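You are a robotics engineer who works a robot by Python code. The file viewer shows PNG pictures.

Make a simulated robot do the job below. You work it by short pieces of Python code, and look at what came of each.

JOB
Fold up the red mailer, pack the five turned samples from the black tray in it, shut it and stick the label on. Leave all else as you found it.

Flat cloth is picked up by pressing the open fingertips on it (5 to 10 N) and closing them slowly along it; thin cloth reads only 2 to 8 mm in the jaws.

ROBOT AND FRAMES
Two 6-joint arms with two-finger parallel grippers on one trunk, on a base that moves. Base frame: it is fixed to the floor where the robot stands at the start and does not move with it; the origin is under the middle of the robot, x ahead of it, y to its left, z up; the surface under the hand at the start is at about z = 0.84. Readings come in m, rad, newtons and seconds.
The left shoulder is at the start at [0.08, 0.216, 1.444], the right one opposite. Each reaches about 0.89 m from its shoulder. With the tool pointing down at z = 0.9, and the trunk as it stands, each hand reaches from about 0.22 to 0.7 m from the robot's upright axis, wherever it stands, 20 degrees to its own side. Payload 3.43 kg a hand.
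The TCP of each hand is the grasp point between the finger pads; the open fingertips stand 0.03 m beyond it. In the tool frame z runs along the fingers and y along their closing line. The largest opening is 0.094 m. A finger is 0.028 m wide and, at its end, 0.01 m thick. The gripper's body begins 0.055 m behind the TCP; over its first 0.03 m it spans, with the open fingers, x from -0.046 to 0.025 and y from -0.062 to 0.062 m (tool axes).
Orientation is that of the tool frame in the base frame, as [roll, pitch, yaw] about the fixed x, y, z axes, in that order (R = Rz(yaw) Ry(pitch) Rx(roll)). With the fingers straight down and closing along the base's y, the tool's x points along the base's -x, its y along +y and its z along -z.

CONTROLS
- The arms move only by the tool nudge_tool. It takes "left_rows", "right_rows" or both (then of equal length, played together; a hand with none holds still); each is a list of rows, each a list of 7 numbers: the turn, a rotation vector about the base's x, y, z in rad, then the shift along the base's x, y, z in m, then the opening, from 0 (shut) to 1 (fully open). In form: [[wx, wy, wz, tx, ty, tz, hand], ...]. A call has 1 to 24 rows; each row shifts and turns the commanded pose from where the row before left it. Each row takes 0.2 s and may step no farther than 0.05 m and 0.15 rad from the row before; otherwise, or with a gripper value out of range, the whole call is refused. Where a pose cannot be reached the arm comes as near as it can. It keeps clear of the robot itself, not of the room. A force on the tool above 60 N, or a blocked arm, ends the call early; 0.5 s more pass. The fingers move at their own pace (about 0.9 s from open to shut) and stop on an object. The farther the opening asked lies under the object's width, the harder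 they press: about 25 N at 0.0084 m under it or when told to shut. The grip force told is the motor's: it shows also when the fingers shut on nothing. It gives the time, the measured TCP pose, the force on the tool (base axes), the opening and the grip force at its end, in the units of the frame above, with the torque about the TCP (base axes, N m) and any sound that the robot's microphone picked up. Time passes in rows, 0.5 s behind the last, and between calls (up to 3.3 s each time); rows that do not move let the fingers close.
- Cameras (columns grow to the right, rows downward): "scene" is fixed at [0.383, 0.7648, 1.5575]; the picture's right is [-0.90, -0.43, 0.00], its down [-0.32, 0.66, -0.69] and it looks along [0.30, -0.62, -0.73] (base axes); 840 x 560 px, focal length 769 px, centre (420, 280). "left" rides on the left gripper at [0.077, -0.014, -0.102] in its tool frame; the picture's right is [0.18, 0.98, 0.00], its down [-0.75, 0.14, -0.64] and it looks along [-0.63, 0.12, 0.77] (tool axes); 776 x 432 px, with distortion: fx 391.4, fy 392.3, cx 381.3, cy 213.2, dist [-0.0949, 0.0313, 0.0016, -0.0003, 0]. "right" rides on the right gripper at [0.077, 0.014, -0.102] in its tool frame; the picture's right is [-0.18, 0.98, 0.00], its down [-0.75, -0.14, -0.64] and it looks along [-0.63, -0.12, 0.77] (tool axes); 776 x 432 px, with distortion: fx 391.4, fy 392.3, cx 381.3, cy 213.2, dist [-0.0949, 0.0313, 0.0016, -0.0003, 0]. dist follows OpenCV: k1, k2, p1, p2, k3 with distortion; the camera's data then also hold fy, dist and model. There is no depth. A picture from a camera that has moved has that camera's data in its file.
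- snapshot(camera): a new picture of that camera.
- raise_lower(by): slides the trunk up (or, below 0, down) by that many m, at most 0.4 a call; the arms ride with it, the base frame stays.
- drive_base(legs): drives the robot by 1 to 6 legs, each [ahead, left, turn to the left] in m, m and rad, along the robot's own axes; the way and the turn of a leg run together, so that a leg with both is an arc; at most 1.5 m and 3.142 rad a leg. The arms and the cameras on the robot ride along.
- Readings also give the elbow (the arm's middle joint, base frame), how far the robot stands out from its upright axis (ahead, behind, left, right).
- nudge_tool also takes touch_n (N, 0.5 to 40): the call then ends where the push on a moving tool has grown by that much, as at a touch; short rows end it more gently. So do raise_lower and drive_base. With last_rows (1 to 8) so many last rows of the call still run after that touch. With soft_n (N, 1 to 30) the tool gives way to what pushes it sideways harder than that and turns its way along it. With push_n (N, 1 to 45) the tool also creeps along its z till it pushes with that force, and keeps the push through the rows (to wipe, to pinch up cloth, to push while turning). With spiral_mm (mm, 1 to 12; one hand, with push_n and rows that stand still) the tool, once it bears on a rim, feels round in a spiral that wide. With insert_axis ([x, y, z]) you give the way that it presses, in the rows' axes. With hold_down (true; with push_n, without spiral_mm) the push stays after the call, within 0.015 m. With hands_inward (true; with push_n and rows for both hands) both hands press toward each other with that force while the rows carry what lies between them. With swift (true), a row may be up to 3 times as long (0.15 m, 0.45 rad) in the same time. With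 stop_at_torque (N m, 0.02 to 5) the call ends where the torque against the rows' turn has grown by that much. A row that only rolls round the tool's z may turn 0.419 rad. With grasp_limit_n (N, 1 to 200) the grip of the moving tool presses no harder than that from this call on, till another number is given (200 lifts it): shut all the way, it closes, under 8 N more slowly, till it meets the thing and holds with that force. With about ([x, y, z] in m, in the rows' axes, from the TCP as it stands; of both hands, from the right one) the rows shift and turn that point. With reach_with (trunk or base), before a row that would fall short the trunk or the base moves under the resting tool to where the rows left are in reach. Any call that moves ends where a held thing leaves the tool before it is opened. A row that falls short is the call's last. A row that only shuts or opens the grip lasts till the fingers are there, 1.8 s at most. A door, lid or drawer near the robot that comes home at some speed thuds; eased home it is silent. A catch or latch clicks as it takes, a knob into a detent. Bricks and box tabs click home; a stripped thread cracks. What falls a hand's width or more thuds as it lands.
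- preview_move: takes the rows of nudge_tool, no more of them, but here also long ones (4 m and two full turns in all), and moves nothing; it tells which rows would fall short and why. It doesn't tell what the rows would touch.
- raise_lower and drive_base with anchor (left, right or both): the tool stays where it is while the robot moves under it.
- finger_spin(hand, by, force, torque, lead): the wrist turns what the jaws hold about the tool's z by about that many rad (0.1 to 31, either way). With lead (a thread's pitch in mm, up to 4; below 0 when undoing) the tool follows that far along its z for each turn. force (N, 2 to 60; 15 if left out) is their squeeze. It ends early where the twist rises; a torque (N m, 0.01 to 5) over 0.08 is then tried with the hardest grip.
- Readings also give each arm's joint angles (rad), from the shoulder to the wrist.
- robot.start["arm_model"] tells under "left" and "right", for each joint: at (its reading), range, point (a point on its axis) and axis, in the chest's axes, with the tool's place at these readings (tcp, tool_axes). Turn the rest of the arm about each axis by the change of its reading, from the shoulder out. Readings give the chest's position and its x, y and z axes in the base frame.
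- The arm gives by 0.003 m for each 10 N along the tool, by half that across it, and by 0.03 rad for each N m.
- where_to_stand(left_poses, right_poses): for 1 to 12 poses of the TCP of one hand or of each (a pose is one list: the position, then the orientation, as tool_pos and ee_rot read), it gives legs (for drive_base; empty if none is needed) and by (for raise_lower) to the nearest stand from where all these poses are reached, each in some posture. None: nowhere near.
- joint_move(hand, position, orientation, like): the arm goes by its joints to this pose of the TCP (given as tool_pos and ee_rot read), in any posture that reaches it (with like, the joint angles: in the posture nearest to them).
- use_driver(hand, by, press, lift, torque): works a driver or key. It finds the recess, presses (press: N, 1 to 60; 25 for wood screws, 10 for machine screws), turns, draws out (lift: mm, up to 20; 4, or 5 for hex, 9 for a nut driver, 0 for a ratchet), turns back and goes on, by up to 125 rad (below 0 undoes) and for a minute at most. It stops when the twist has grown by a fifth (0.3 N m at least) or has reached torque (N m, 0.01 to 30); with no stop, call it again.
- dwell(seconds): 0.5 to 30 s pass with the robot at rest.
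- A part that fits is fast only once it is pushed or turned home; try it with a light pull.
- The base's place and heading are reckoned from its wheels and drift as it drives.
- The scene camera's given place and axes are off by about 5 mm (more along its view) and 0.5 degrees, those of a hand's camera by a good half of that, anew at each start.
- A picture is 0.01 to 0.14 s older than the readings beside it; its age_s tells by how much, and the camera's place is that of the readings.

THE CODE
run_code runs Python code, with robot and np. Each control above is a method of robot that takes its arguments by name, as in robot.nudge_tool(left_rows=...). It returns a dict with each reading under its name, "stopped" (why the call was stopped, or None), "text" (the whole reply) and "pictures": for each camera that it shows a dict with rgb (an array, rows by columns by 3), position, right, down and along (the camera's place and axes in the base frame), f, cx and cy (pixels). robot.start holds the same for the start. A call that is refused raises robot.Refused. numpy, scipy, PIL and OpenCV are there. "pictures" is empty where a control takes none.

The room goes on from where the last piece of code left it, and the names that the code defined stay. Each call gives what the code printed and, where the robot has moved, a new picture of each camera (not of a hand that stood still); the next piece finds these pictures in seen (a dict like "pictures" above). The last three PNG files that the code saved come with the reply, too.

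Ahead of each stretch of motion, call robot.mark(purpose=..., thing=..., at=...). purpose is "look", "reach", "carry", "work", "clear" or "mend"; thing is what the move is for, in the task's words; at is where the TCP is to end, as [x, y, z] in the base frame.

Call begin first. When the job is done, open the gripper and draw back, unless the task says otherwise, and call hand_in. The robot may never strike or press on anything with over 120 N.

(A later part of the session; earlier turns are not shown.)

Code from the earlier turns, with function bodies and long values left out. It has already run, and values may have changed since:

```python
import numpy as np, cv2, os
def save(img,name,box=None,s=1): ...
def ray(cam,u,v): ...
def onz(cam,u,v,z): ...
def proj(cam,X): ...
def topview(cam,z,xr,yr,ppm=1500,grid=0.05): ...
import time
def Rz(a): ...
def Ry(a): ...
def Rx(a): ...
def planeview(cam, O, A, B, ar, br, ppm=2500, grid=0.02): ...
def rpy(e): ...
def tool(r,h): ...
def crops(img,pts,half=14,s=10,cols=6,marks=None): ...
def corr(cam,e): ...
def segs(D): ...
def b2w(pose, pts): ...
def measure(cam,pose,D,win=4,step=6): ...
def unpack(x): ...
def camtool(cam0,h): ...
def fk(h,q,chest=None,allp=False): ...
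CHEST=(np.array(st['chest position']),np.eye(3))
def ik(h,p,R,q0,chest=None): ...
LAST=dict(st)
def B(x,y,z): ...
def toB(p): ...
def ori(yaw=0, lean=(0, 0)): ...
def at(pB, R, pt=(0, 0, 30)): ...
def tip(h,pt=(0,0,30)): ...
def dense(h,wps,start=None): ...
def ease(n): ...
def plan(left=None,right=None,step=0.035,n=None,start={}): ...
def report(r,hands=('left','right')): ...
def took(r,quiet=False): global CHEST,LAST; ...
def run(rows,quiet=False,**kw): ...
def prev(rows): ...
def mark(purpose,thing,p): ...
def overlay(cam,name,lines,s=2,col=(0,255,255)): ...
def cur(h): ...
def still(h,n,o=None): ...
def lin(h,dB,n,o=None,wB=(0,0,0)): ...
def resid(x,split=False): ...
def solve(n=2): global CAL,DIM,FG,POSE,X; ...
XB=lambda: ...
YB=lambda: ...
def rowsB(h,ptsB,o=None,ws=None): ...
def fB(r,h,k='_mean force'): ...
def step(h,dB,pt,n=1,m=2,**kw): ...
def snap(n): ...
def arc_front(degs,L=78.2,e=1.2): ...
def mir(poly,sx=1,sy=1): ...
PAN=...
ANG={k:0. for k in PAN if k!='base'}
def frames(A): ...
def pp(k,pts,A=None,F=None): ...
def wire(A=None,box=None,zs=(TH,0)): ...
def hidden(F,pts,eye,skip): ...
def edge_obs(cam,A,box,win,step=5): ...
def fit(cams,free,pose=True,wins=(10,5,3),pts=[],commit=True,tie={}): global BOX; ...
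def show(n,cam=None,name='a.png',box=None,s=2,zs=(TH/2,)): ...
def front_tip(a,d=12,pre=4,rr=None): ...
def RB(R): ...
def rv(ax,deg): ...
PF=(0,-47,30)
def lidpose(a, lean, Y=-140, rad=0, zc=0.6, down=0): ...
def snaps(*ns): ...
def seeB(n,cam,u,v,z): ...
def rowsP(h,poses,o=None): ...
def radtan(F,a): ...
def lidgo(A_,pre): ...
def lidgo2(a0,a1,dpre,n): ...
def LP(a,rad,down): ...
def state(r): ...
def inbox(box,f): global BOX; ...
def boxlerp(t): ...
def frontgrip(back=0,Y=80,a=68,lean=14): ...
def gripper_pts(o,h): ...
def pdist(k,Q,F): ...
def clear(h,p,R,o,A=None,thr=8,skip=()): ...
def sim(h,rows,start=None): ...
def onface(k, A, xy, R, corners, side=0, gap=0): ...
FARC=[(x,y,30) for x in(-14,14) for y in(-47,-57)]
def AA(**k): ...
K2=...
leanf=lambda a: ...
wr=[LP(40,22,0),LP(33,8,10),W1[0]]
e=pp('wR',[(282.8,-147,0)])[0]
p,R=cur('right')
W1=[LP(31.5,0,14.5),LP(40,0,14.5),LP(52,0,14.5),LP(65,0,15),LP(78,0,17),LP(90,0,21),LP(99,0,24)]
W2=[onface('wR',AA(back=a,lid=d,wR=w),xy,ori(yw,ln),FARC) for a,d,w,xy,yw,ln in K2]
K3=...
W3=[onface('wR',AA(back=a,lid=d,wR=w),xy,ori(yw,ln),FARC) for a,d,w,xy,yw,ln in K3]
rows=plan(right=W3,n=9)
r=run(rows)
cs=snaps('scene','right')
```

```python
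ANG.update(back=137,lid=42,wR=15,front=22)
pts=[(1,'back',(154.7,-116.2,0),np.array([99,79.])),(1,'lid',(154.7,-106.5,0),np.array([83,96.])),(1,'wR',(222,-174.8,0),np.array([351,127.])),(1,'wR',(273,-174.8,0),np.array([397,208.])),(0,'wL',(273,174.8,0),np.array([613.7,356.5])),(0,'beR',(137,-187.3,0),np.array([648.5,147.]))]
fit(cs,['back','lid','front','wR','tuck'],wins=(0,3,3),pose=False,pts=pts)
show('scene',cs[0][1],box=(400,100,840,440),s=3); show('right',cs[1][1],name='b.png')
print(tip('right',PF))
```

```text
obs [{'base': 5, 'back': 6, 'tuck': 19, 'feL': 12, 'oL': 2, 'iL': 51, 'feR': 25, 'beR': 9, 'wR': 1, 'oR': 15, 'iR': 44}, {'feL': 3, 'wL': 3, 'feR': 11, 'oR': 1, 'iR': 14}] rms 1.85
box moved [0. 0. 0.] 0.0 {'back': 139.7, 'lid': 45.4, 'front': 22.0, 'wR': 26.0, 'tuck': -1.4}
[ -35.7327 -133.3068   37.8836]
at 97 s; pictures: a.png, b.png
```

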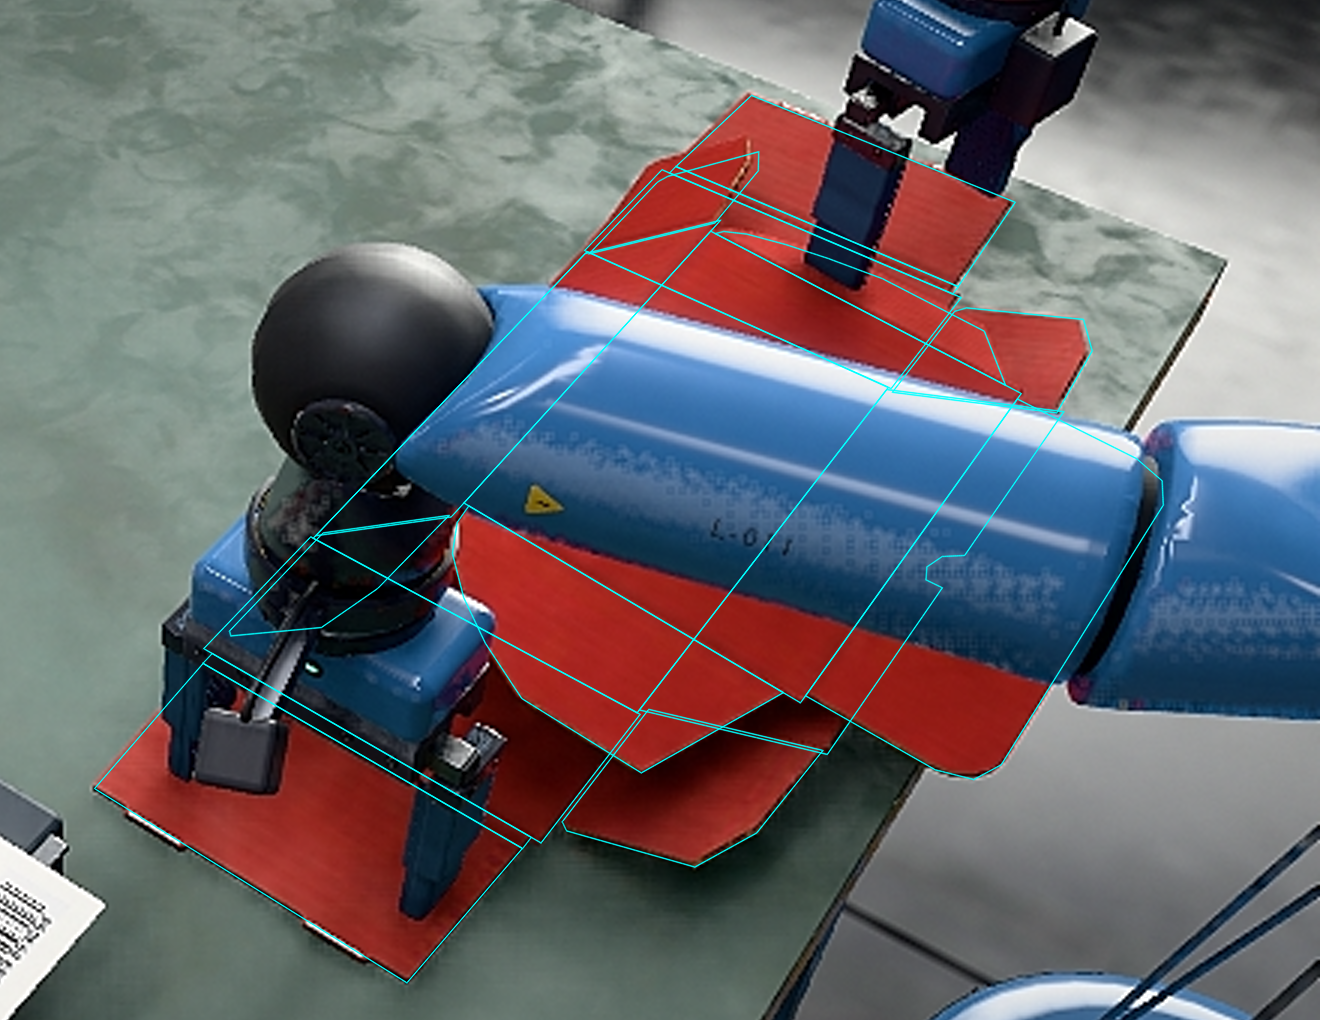

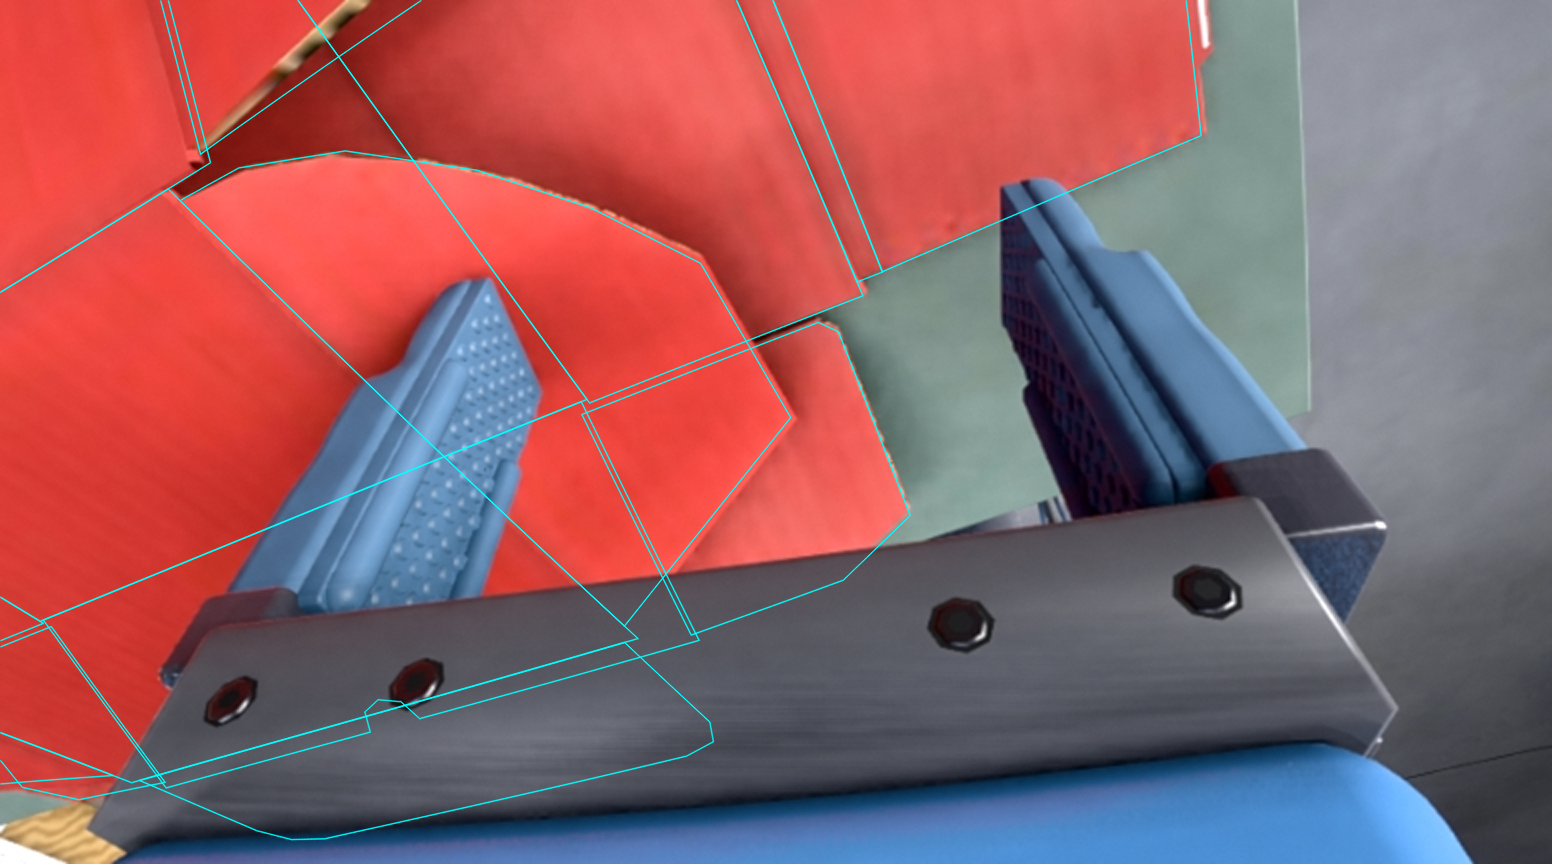

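```python
Rh=ori(168,(0,2))
K4=[('wR',dict(back=138,lid=36,wR=14),(200,-124)),('lid',dict(back=137,lid=30,wR=9),(182,-104)),('lid',dict(back=136,lid=25,wR=9),(162,-97)),('lid',dict(back=136,lid=23,wR=9),(149,-95))]
W4=[onface(k,AA(**a),xy,Rh,FARC) for k,a,xy in K4]
for p,R in W4: print(toB(p+R@np.array(PF)/1000).round(1))
start={'right':W3[-1]}   # the commanded pose, not the sprung one
rows=plan(right=W4,n=7,start=start); rows['right_rows']+=still('right',2)['right_rows']; prev(rows)
mark('mend','red mailer: back wall',W4[-1][0])
r=run(rows)
ANG.update(back=135,lid=24,wR=10,front=50); cs=snaps('scene','right'); fit(cs,['back','lid','front','wR'],wins=(8,5,3),pose=False)
show('scene',cs[0][1],box=(400,100,840,440),s=3); show('right',cs[1][1],name='b.png')
```

```text
[ -27.3 -129.6   59.1]
[  -6.9 -108.9   65.6]
[  14.7 -101.9   64.1]
[ 27.3 -99.9  60.1]
preview: every row is in reach
stopped: None | clock 98.6
left tipB [ -3.1 242.9   2.6] zB [ 0.001  0.    -1.   ] yB [1.    0.016 0.001] F_B [-1.5  0.7 26.5] T_B [-0.    0.32  0.46] open 0.0932 grip 0.0
right tipB [  19.2 -145.    62.2] zB [ 0.004 -0.034 -0.999] yB [-0.203 -0.979  0.032] F_B [-2.3 -0.5  4.2] T_B [0.15 0.07 0.09] open 0.0938 grip 0.0
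  > left_mean force: [-1.07, 0.78, 26.43]
  > left_still pressing with: 25
  > right_mean force: [-1.68, 0.49, 4.1]
  > right joints allow a turn about the tool's z of: [5.411, -0.524]
obs [{'front': 6, 'lid': 1, 'tuck': 21, 'feL': 14, 'oL': 2, 'iL': 49, 'feR': 4, 'wR': 18, 'iR': 18}, {'feR': 6, 'iR': 13}] rms 1.48
box moved [0. 0. 0.] 0.0 {'back': 128.1, 'lid': 39.2, 'front': 45.7, 'wR': 4.5}
at 99 s; pictures: scene, right, a.png, b.png
```

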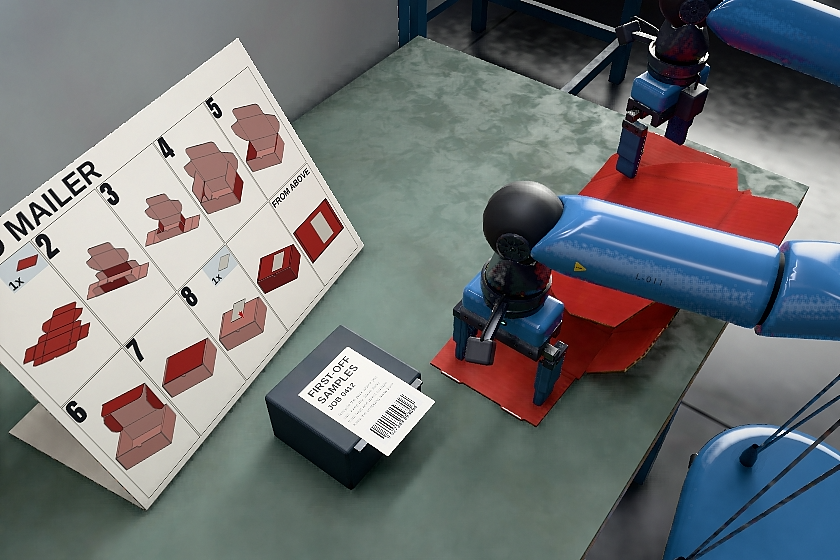

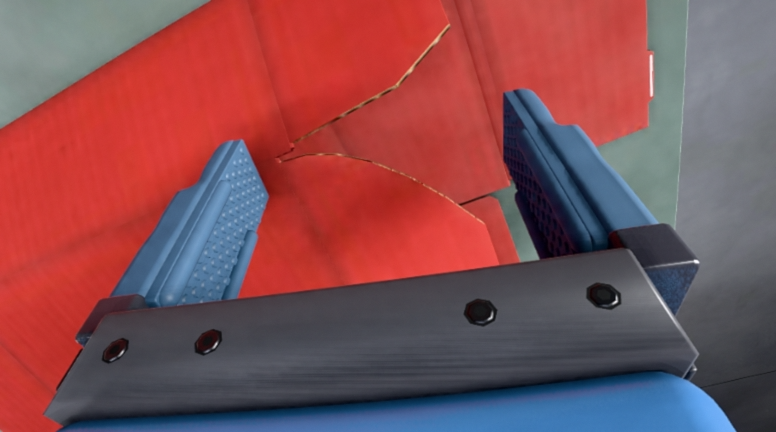

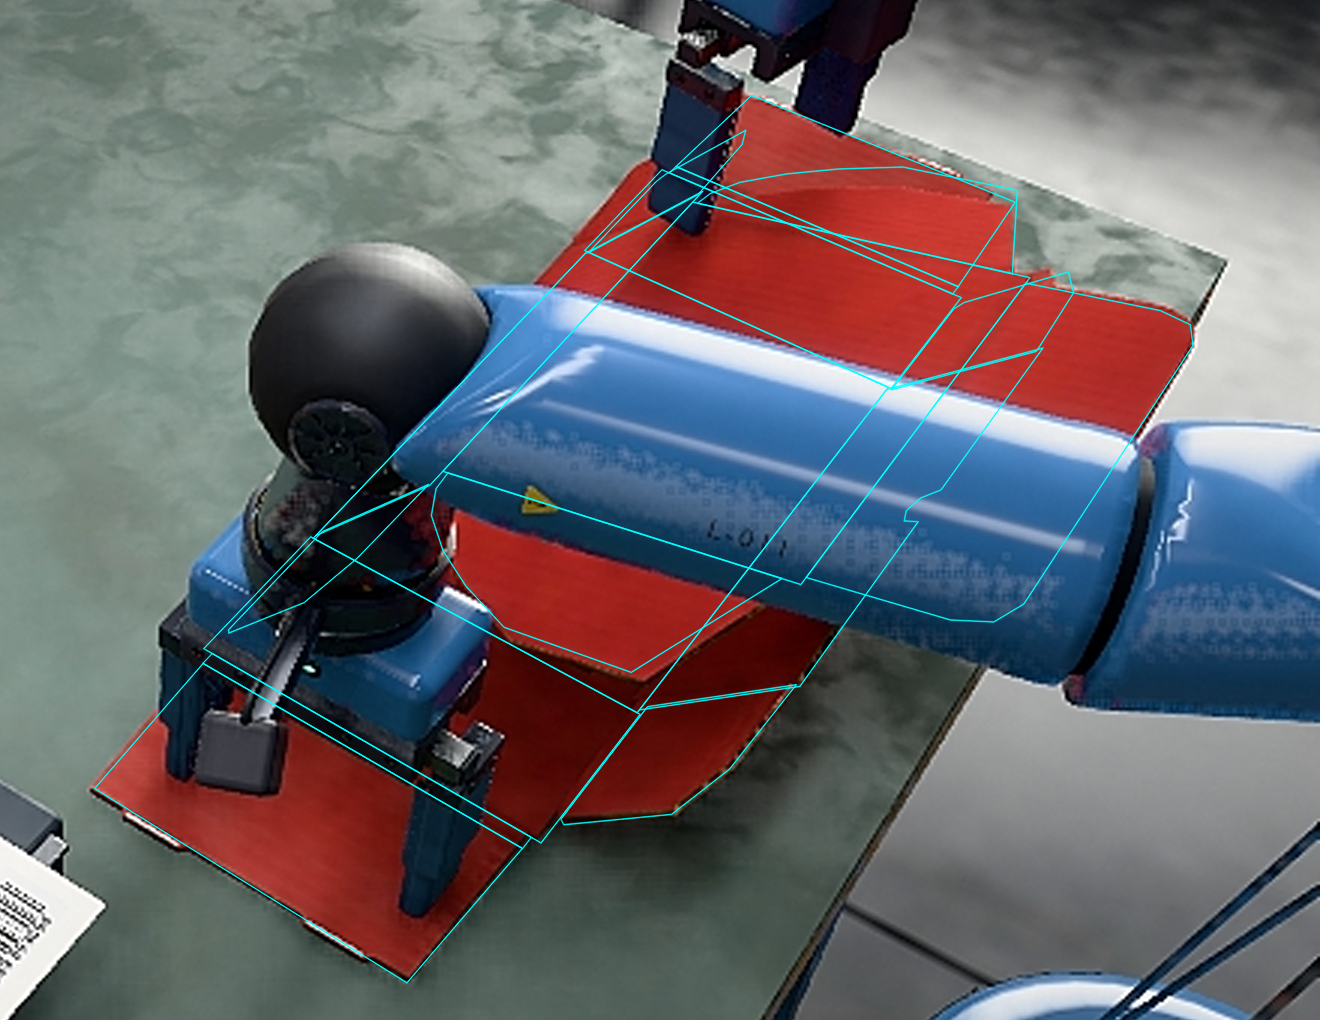

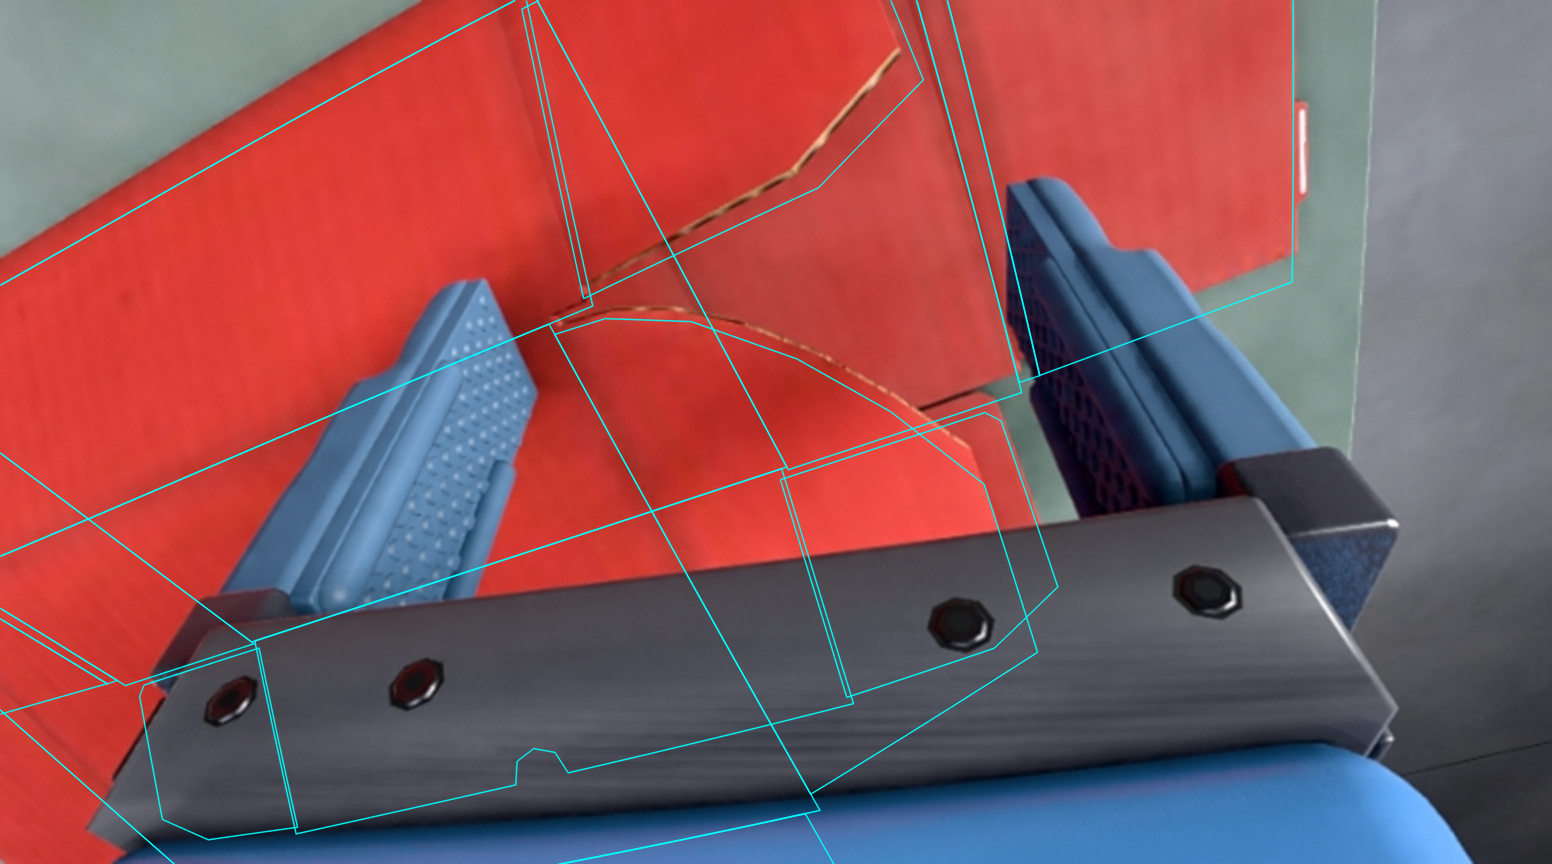

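```python
ANG.update(back=133,lid=33,wR=14,front=46,beR=-4)
pts=[(1,'iR',(-70.5,-279.1,3),np.array([648,126.])),(1,'oR',(-78,-196.1,3),np.array([510,184.5])),(1,'beR',(137,-187.3,0),np.array([448,24.])),(1,'back',(154.7,-116.2,0),np.array([294,148.])),(1,'wR',(222,-174.8,0),np.array([484,221.])),(0,'wL',(273,174.8,0),np.array([612.5,327.]))]
fit(cs,['back','lid','front','wR','beR','wL'],wins=(0,4,3,3),pts=pts)
show('scene',cs[0][1],box=(400,100,840,440),s=3); show('right',cs[1][1],name='b.png')
mark('work','red mailer: hold the back crease folded',cur('right')[0])
for i in range(3):
    r=took(robot.dwell(seconds=4),quiet=True); print(r['clock'],fB(r,'right'),fB(r,'right','_force'))
```

```text
obs [{'base': 5, 'front': 6, 'back': 7, 'lid': 1, 'tuck': 22, 'feL': 14, 'oL': 2, 'iL': 49, 'feR': 7, 'beR': 14, 'wR': 14, 'oR': 15, 'iR': 20}, {'base': 27, 'back': 26, 'feR': 8, 'wR': 1, 'oR': 2, 'iR': 18}] rms 0.87
box moved [5.8 0.9 0. ] 1.13 {'back': 137.6, 'lid': 27.5, 'front': 42.8, 'wR': 10.8, 'beR': -2.9, 'wL': -0.2}
102.6 [-0.85 -0.41  3.2 ] [-1.18 -0.22  2.3 ]
106.6 [-0.84 -0.37  3.11] [ 0.06 -0.29  3.3 ]
110.6 [-0.8  -0.17  2.96] [-0.14 -0.33  3.  ]
at 111 s; pictures: scene, a.png, b.png
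```

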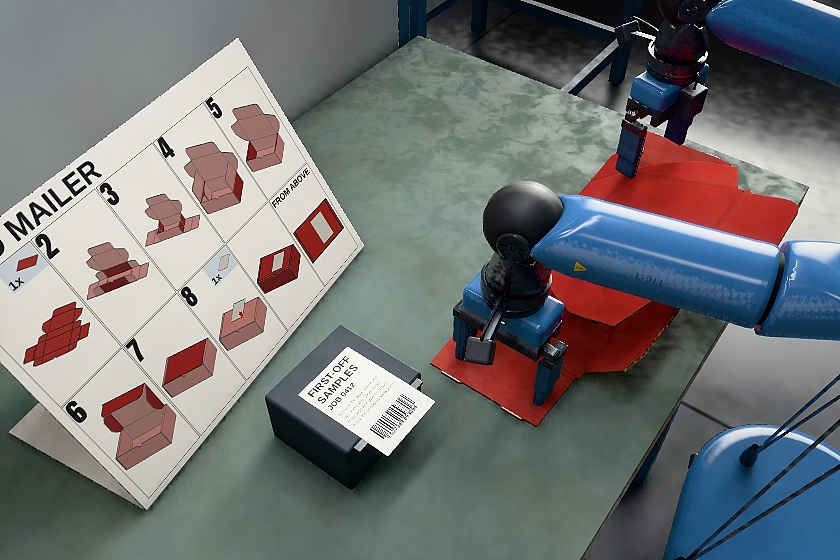

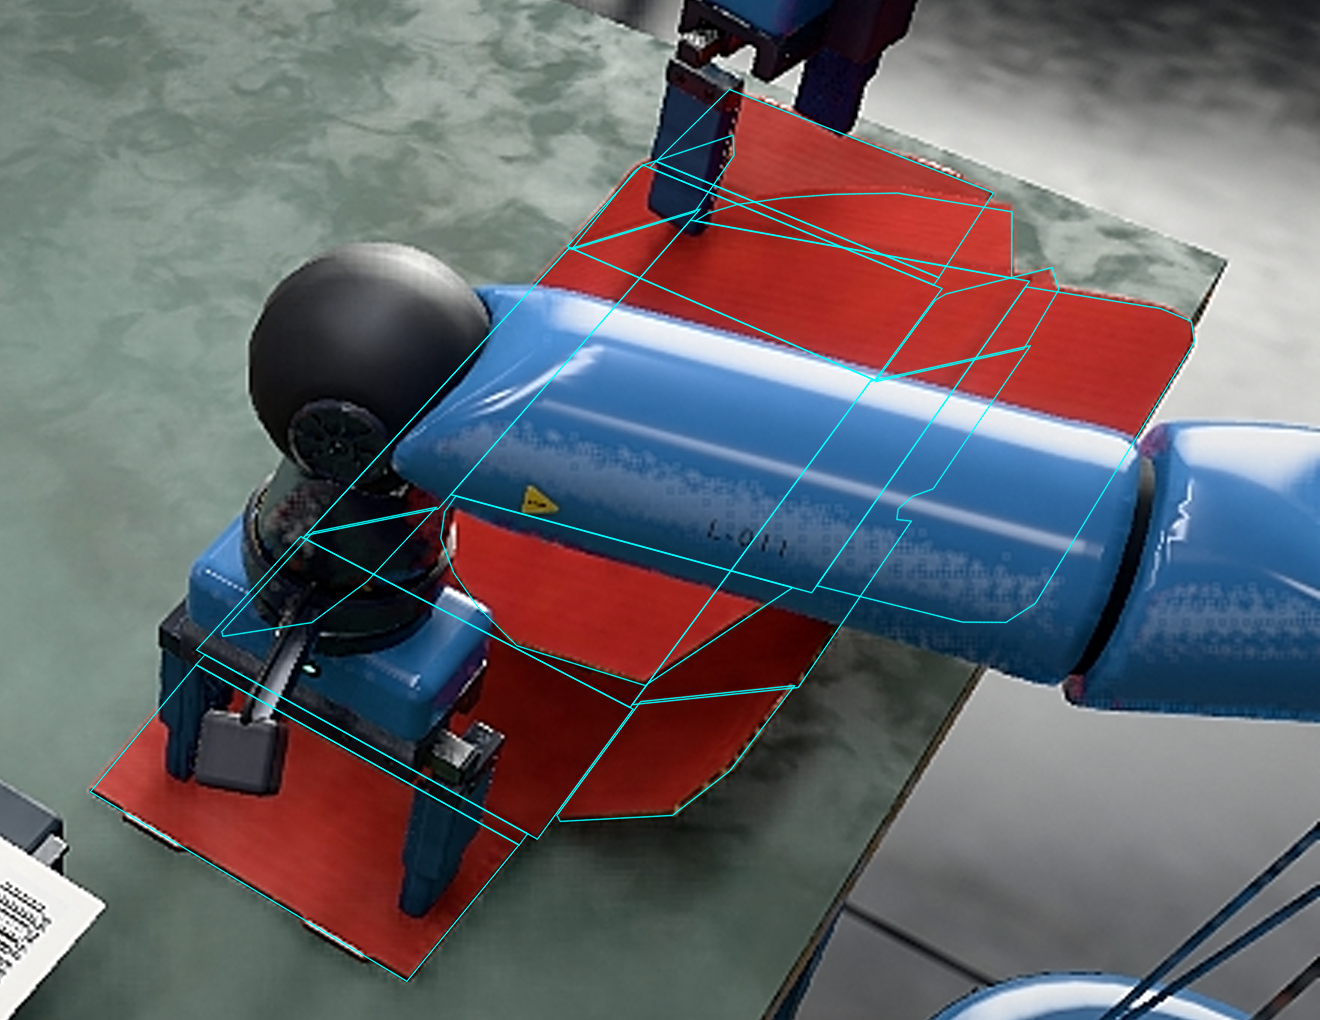

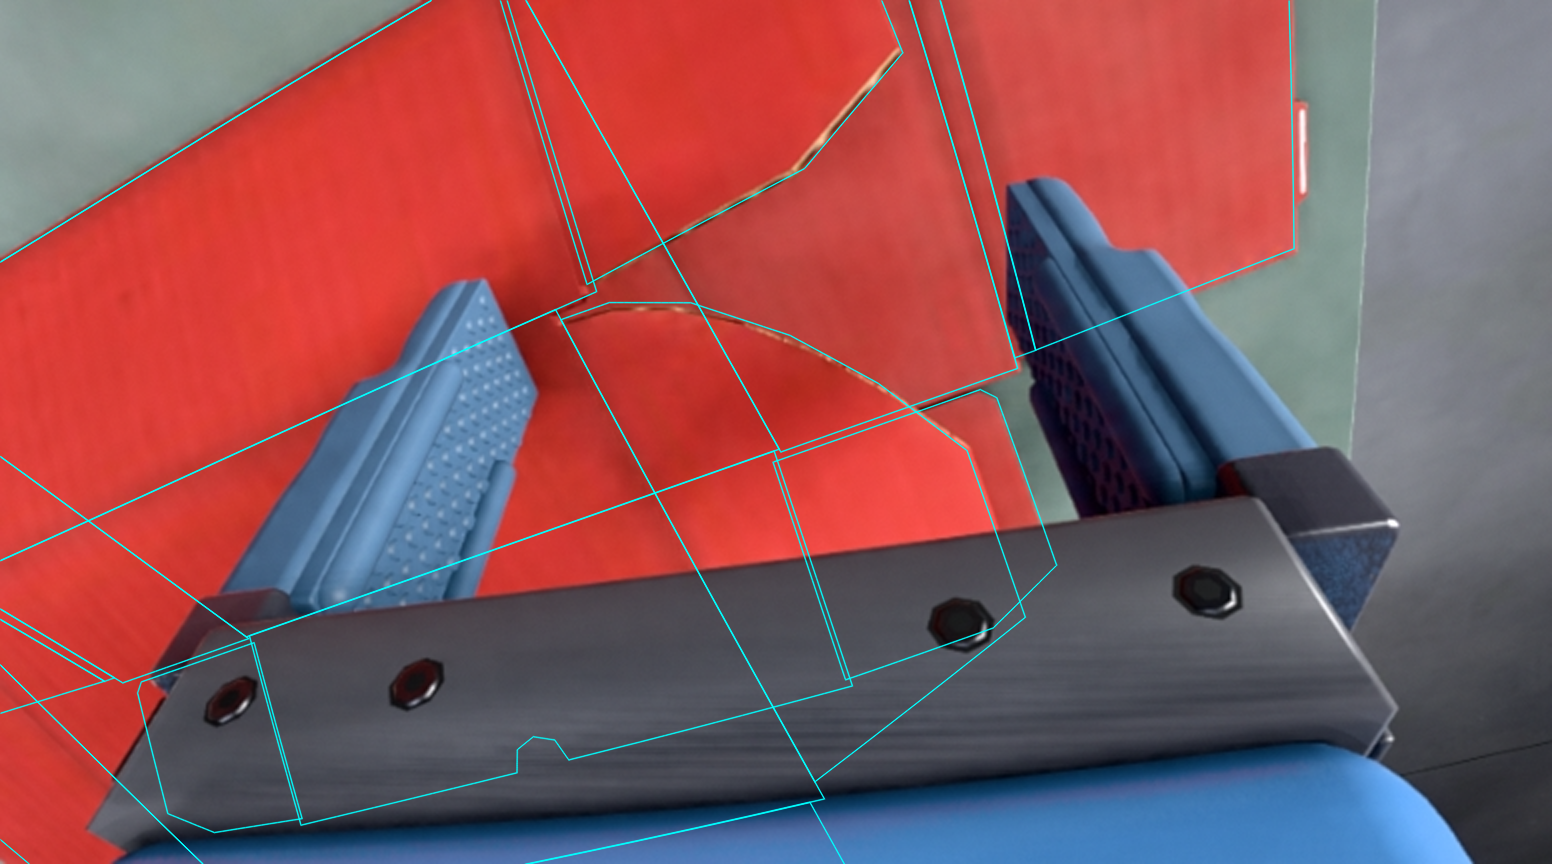

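```python
for i in range(2):
    r=took(robot.dwell(seconds=10),quiet=True); print(r['clock'],fB(r,'right'),tip('right',PF))
cs=snaps('scene','right'); fit(cs,['back','lid','front','wR','beR','wL'],wins=(4,3,3),pts=pts)
```

```text
120.6 [-0.8  -0.38  3.09] [  21.0667 -100.5503   60.2758]
130.6 [-0.73 -0.33  3.13] [  21.1251 -100.5902   60.2758]
obs [{'base': 5, 'front': 6, 'back': 7, 'lid': 1, 'tuck': 23, 'feL': 15, 'oL': 1, 'iL': 50, 'feR': 6, 'beR': 14, 'wR': 14, 'oR': 15, 'iR': 21}, {'base': 27, 'back': 26, 'feR': 7, 'oR': 1, 'iR': 17}] rms 1.14
box moved [ 0.5 -0.1  0. ] 0.09 {'back': 138.3, 'lid': 25.5, 'front': 42.6, 'wR': 10.8, 'beR': -2.4, 'wL': 1.1}
at 131 s; pictures: scene
```

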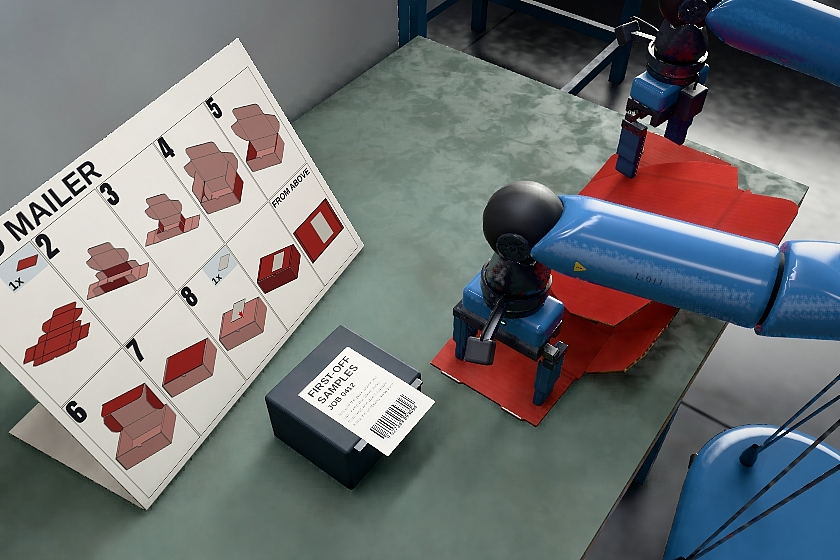

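```python
CL=[(x,y,30) for x in(-14,14) for y in(-10,10)]
def FC(o): return [(x,y,30) for x in(-14,14) for y in(-47*o,-47*o-10)]
ANG.update(back=138,lid=24,wR=10.5,beR=-1,wL=0,front=42.6)
K5=[(133,(143,-94),168,(1,-3),0.8),(124,(141,-92),170,(5,-10),0.45),(112,(141,-92),172,(11,-17),0.1),(98,(141,-94),174,(17,-23),0),(84,(140,-98),176,(22,-27),0),(72,(138,-102),178,(26,-28),0),(64,(132,-108),178,(28,-28),0)]
W5=[(*onface('back',AA(back=a),xy,ori(yw,ln),FC(o)),o) for a,xy,yw,ln,o in K5]
q=LAST['right_joint angles']
for (p,R,o),k in zip(W5,K5):
    q,e=ik('right',p,R,q); print(k[0],toB(p+R[:,2]*0.03).round(),q.round(2),round(e*1000,1),clear('right',p,R,o,AA(back=max(k[0],70),lid=22)))
rows=plan(right=W5,n=14); prev(rows)
```

```text
133 [  32. -136.   56.] [-0.2   0.19  0.    1.61  0.06 -1.79 -2.53] 0.0 {'finger+1/beR': 1.5, 'finger-1/back': -0.0, 'finger-1/lid': 0.7}
124 [  47. -117.   58.] [-0.15  0.26  0.    1.5   0.2  -1.78 -2.59] 0.0 {'finger+1/beR': -1.5, 'finger-1/back': -0.0, 'finger-1/lid': 2.9}
112 [  64. -101.   64.] [-0.1   0.37  0.    1.33  0.35 -1.79 -2.65] 0.0 {'finger+1/back': -1.5, 'finger+1/lid': 2.3, 'finger+1/beR': -0.9, 'finger+1/wR': 4.3, 'finger-1/back': 0.0, 'finger-1/lid': 3.4}
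98 [ 82. -99.  65.] [-0.05  0.48  0.    1.12  0.47 -1.79 -2.75] 0.0 {'finger+1/back': -1.0, 'finger+1/lid': 3.8, 'finger+1/beR': 3.6, 'finger+1/wR': 5.3, 'finger-1/back': 0.0, 'finger-1/lid': 3.8, 'finger-1/wR': 6.7}
84 [  98. -102.   61.] [-0.    0.61  0.    0.84  0.53 -1.75 -2.87] 0.0 {'finger+1/back': -1.1, 'finger+1/lid': 4.1, 'finger+1/beR': 0.4, 'finger+1/wR': 5.9, 'finger-1/back': -0.0, 'finger-1/lid': 3.5, 'finger-1/beR': 6.6, 'finger-1/wR': 5.7}
72 [ 110. -106.   53.] [ 0.02  0.77  0.    0.48  0.54 -1.65 -3.  ] 1.6 {'finger+1/back': 0.0, 'finger+1/beR': 0.1, 'finger+1/wR': 6.2, 'finger-1/back': -0.0, 'finger-1/lid': 2.4, 'finger-1/beR': 2.4, 'finger-1/wR': 3.5}
64 [ 114. -112.   42.] [ 0.03  0.8   0.    0.41  0.53 -1.61 -3.  ] 12.6 {'finger+1/back': 6.2, 'finger+1/beR': 6.2, 'finger-1/back': 6.1, 'finger-1/beR': 6.3}
preview: right hand would fall short: row 13, 14 (row 13: joint 6 at its end (1 is at the shoulder); short by 0.005 m and 0.017 rad; the last pose is in reach with the trunk moved by -0.05 m; with reach_with the robot looks for a place from which the rows are in reach)
at 131 s; pictures: scene
```

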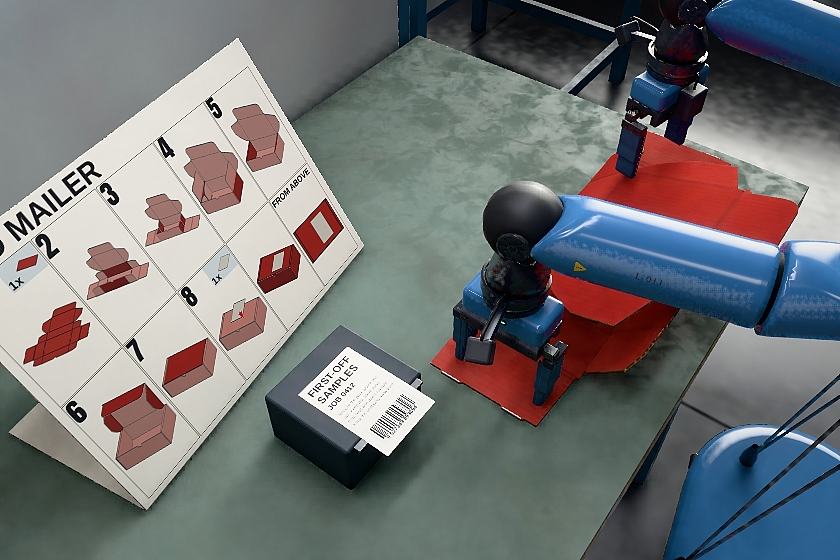

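```python
from scipy.optimize import minimize
from functools import lru_cache
@lru_cache(None)
def gp(o,h): 
    d=gripper_pts(o,h); return np.vstack([d[k][::2] for k in('body','wrist','camera')]),np.vstack([d['finger+1'],d['finger-1']])
def ikfast(h,p,R,chest=None):
    # spherical wrist: closed form with the forearm-roll solution nearest 0
    c=(chest or CHEST)[0]; sg=1 if h=='left' else -1
    w=p-R[:,2]*0.2052-c-np.array([0.0797,0.2156*sg,0.0002]); az=np.arctan2(w[1],w[0]); rr=np.hypot(w[0],w[1]); D=np.hypot(rr,w[2])
    L1,L2=0.3643,0.3198; over=max(0,D-(L1+L2-0.006)); D=min(D,L1+L2-1e-4)
    el=np.pi-np.arccos((L1**2+L2**2-D**2)/(2*L1*L2)); up=np.arctan2(w[2],rr)-np.arccos((L1**2+D**2-L2**2)/(2*L1*D)); fp=up+el
    f=np.array([np.cos(az)*np.cos(fp),np.sin(az)*np.cos(fp),np.sin(fp)]); z=R[:,2]
    q6=np.arccos(np.clip(f@z,-1,1)); n=np.cross(f,z); n/=np.linalg.norm(n)+1e-9
    side=np.array([-np.sin(az),np.cos(az),0]); q5=np.arctan2(np.cross(side,n)@f,side@n)
    q7=np.arctan2(np.cross(n,R[:,1])@z,n@R[:,1])*-1*(1 if h=='left' else 1)
    return dict(over=over,el=el,q5=q5,q6=q6,q7=q7,az=az,up=up)
for h in('left','right'): print({k:round(float(v),2) for k,v in ikfast(h,*cur(h)).items()},LAST[h+'_joint angles'])
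for p,R,o in W5[2:5]: print({k:round(float(v),2) for k,v in ikfast('right',p,R).items()})
```

```text
{'over': 0.0, 'el': 1.12, 'q5': 0.0, 'q6': 1.49, 'q7': -1.86, 'az': 0.1, 'up': -1.2} [0.098, 0.262, 0.0, 1.339, 0.0, -1.602, -1.861]
{'over': 0.0, 'el': 1.47, 'q5': -0.03, 'q6': 1.73, 'q7': 2.49, 'az': 0.25, 'up': -1.33} [-0.246, 0.138, 0.0, 1.691, -0.031, -1.847, -2.494]
{'over': 0.0, 'el': 1.12, 'q5': 0.34, 'q6': 1.68, 'q7': 2.69, 'az': 0.1, 'up': -1.1}
{'over': 0.0, 'el': 0.9, 'q5': 0.46, 'q6': 1.68, 'q7': 2.8, 'az': 0.05, 'up': -0.99}
{'over': 0.0, 'el': 0.63, 'q5': 0.53, 'q6': 1.65, 'q7': 2.93, 'az': 0.0, 'up': -0.86}
at 131 s; pictures: none, as the robot has not moved
```

```python
def ikfast(h,p,R,chest=None):
    c=(chest or CHEST)[0]; Rc=(chest or CHEST)[1]; sg=1 if h=='left' else -1
    w=Rc.T@(p-R[:,2]*0.2052-c)-np.array([0.0797,0.2156*sg,0.0002]); R=Rc.T@R; az=np.arctan2(w[1],w[0]); rr=np.hypot(w[0],w[1]); D=np.hypot(rr,w[2])
    L1,L2=0.3643,0.3198; D0=D; D=min(D,L1+L2-1e-4)
    el=np.pi-np.arccos((L1**2+L2**2-D**2)/(2*L1*L2)); up=np.arctan2(w[2],rr)-np.arccos((L1**2+D**2-L2**2)/(2*L1*D)); fp=up+el+0.116
    f=np.array([np.cos(az)*np.cos(fp),np.sin(az)*np.cos(fp),np.sin(fp)]); z=R[:,2]
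    q6=np.arccos(np.clip(f@z,-1,1)); n=np.cross(f,z); n/=np.linalg.norm(n)+1e-9
    side=np.array([-np.sin(az),np.cos(az),0]); q5=np.arctan2(np.cross(side,n)@f,side@n)
    q7=-np.arctan2(np.cross(n,R[:,1])@z,n@R[:,1])*sg
    return dict(D=D0,el=el+0.22,q5=q5,q6=q6,q7=q7,az=az,up=up)
def armcost(h,p,R,chest=None):
    k=ikfast(h,p,R,chest); m=lambda x: max(0,x)**2
    return m((k['D']-0.672)/0.004)+m((k['el']-2.45)/0.04)+m((k['q6']-1.93)/0.03)+m((abs(k['q7'])-2.88)/0.04)+m((abs(k['q5'])-2.5)/0.1)
def opt(h,posef,x0,A,o,sig=(25,10,10),margin=10,fmargin=4,touch=(),extra=None):
    F=frames(A); Gb,Gf=gp(round(o,2),h); x0=np.array(x0,float)
    def cost(x):
        p,R=posef(x); c=(((x-x0)/np.array(sig))**2).sum()+armcost(h,p,R)
        Qb=toB(p+Gb@R.T/1000); Qf=toB(p+Gf@R.T/1000)
        c+=max(0,margin-Qb[:,2].min())**2/4+max(0,fmargin-Qf[:,2].min())**2/2
        for k in PAN:
            c+=max(0,margin-pdist(k,Qb,F).min())**2/4
            d=pdist(k,Qf,F).min(); c+=(max(0,-0.2-d)*4)**2 if k in touch else max(0,fmargin-d)**2/2
        return c+(extra(p,R) if extra else 0)
    s=minimize(cost,x0,method='Nelder-Mead',options=dict(initial_simplex=np.vstack([x0,x0+6*np.eye(len(x0))]),xatol=0.5,fatol=0.02,maxfev=110))
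    return s.x,s.fun
def FB(o): return [(x,y*s,30) for x in(-14,14) for y in(47*o,47*o+10) for s in(1,-1)]
t0=time.time()
K5=[(133,(143,-94),166,(1,-2),0.8),(124,(141,-92),164,(4,-8),0.45),(112,(141,-92),162,(9,-15),0.1),(98,(141,-94),160,(15,-22),0),(84,(141,-100),158,(19,-28),0),(71,(140,-106),156,(22,-30),0)]
W5=[]
for a,xy,yw,ln,o in K5:
    f=lambda x: onface('back',AA(back=a),xy,ori(x[0],x[1:]),FC(o) if o>0.3 else FB(o))
    x,c=opt('right',f,(yw,*ln),AA(back=a,lid=22),o,touch=('back','lid','beR'),fmargin=2)
    p,R=f(x); W5.append((p,R,o)); print(a,x.round(),round(c,1),toB(p+R[:,2]*0.03).round(),{k:round(float(v),2) for k,v in ikfast('right',p,R).items()},clear('right',p,R,o,AA(back=a,lid=22),thr=6))
print(time.time()-t0)
rows=plan(right=W5,n=13); prev(rows)
```

```text
133 [166.   1.  -2.] 0.0 [  30. -135.   57.] {'D': 0.53, 'el': 1.61, 'q5': 0.04, 'q6': 1.8, 'q7': -2.49, 'az': 0.21, 'up': -1.28} {'finger+1/beR': 2.6, 'finger-1/back': 0.0, 'finger-1/lid': 0.6}
124 [170.  -1.  -7.] 8.6 [  48. -118.   60.] {'D': 0.53, 'el': 1.58, 'q5': 0.11, 'q6': 1.74, 'q7': -2.56, 'az': 0.2, 'up': -1.25} {'finger+1/beR': -0.9, 'finger-1/back': 0.0, 'finger-1/lid': 3.0}
112 [162.   9. -15.] 0.0 [ 69. -92.  68.] {'D': 0.58, 'el': 1.35, 'q5': 0.3, 'q6': 1.78, 'q7': -2.45, 'az': 0.14, 'up': -1.09} {'finger+1/back': -0.0, 'finger+1/lid': 3.4, 'finger+1/wR': 5.8}
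98 [160.  15. -22.] 0.0 [ 85. -94.  68.] {'D': 0.61, 'el': 1.16, 'q5': 0.44, 'q6': 1.77, 'q7': -2.49, 'az': 0.06, 'up': -1.0} {'finger+1/back': 0.0, 'finger+1/lid': 3.5, 'finger-1/back': 4.1}
84 [158.  19. -28.] 0.0 [ 101. -100.   64.] {'D': 0.64, 'el': 0.93, 'q5': 0.54, 'q6': 1.73, 'q7': -2.55, 'az': -0.0, 'up': -0.9} {'finger+1/back': 0.0, 'finger+1/lid': 4.5, 'finger+1/beR': 4.5, 'finger+1/wR': 5.4, 'finger-1/back': 3.9, 'finger-1/lid': 5.9}
71 [172.  24. -27.] 0.9 [ 113. -106.   56.] {'D': 0.67, 'el': 0.57, 'q5': 0.53, 'q6': 1.67, 'q7': -2.88, 'az': -0.01, 'up': -0.73} {'finger+1/back': 0.0, 'finger+1/lid': 4.7, 'finger+1/beR': 0.0, 'finger+1/wR': 4.7, 'finger-1/back': 0.8, 'finger-1/lid': 2.5, 'finger-1/beR': 3.6, 'finger-1/wR': 3.8}
9.417611598968506
preview: every row is in reach
at 131 s; pictures: scene
```

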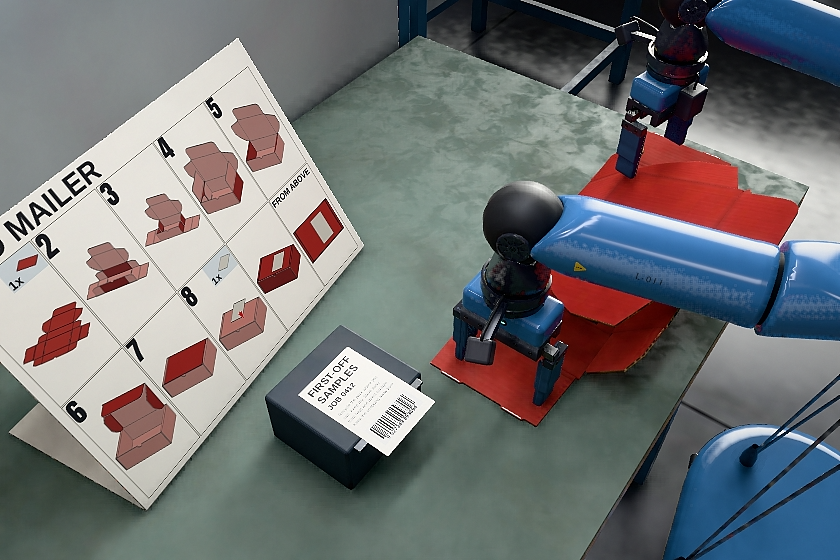

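```python
K5=[(133,(143,-94),171,(1,0),0.75),(124,(141,-92),174,(2,-4),0.35),(112,(141,-92),171,(8,-13),0.03),(98,(141,-94),169,(15,-21),0),(84,(141,-100),168,(20,-26),0),(70,(139,-106),168,(24,-28),0)]
W5=[(*onface('back',AA(back=a),xy,ori(yw,ln),FC(o) if o>0.3 else FB(o)),o) for a,xy,yw,ln,o in K5]
for (p,R,o),k in zip(W5,K5): print(k[0],clear('right',p,R,o,AA(back=k[0],lid=22),thr=3))
rows=plan(right=W5,n=14); rows['right_rows']+=still('right',2,0.0)['right_rows']; prev(rows)
mark('work','red mailer: let the back wall rise',W5[-1][0])
r=run(rows)
ANG.update(back=71,lid=21); cs=snaps('scene','right'); fit(cs,['back','lid','front','wR','beR'],wins=(8,5,3,3))
show('scene',cs[0][1],box=(400,0,840,440),s=3); show('right',cs[1][1],name='b.png')
```

```text
133 {'finger-1/back': -0.0, 'finger-1/lid': 0.7}
124 {'finger+1/beR': -1.2, 'finger-1/back': -0.0, 'finger-1/lid': 2.9}
112 {'finger+1/back': 0.0, 'finger-1/back': 3.0}
98 {'finger+1/back': -0.0, 'finger-1/back': 2.7}
84 {'finger+1/back': 0.0, 'finger-1/back': 2.3}
70 {'finger+1/back': 0.0, 'finger+1/beR': 0.3, 'finger-1/back': 1.5}
preview: every row is in reach
stopped: None | clock 133.9
left tipB [ -4.  243.2   2.7] zB [ 0.  0. -1.] yB [ 1.    -0.007  0.   ] F_B [-1.   0.1 24.7] T_B [-0.01  0.2   0.4 ] open 0.0932 grip 0.0
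right tipB [ 113.2 -108.2   52.8] zB [-0.391  0.454 -0.801] yB [-0.29  -0.886 -0.361] F_B [ 1.1  0.  -0.1] T_B [-0.    0.01  0.  ] open 0.0 grip 19.7
  > left_mean force: [-0.6, 0.42, 24.69]
  > left_still pressing with: 25
  > right_mean force: [0.02, -0.02, -0.38]
  > right joints allow a turn about the tool's z of: [5.76, -0.175]
obs [{'front': 13, 'lid': 6, 'feL': 17, 'beL': 11, 'wL': 4, 'oL': 2, 'iL': 49, 'feR': 24, 'beR': 13, 'wR': 9, 'oR': 6, 'iR': 55}, {'base': 46, 'back': 46, 'lid': 5, 'beL': 19, 'oL': 15, 'iL': 12, 'feR': 3, 'beR': 13, 'oR': 16, 'iR': 20}] rms 0.92
box moved [1.5 0.5 0. ] 0.3 {'back': 78.1, 'lid': 7.7, 'front': 42.8, 'wR': 27.1, 'beR': 0.9}
at 134 s; pictures: scene, right, a.png, b.png
```

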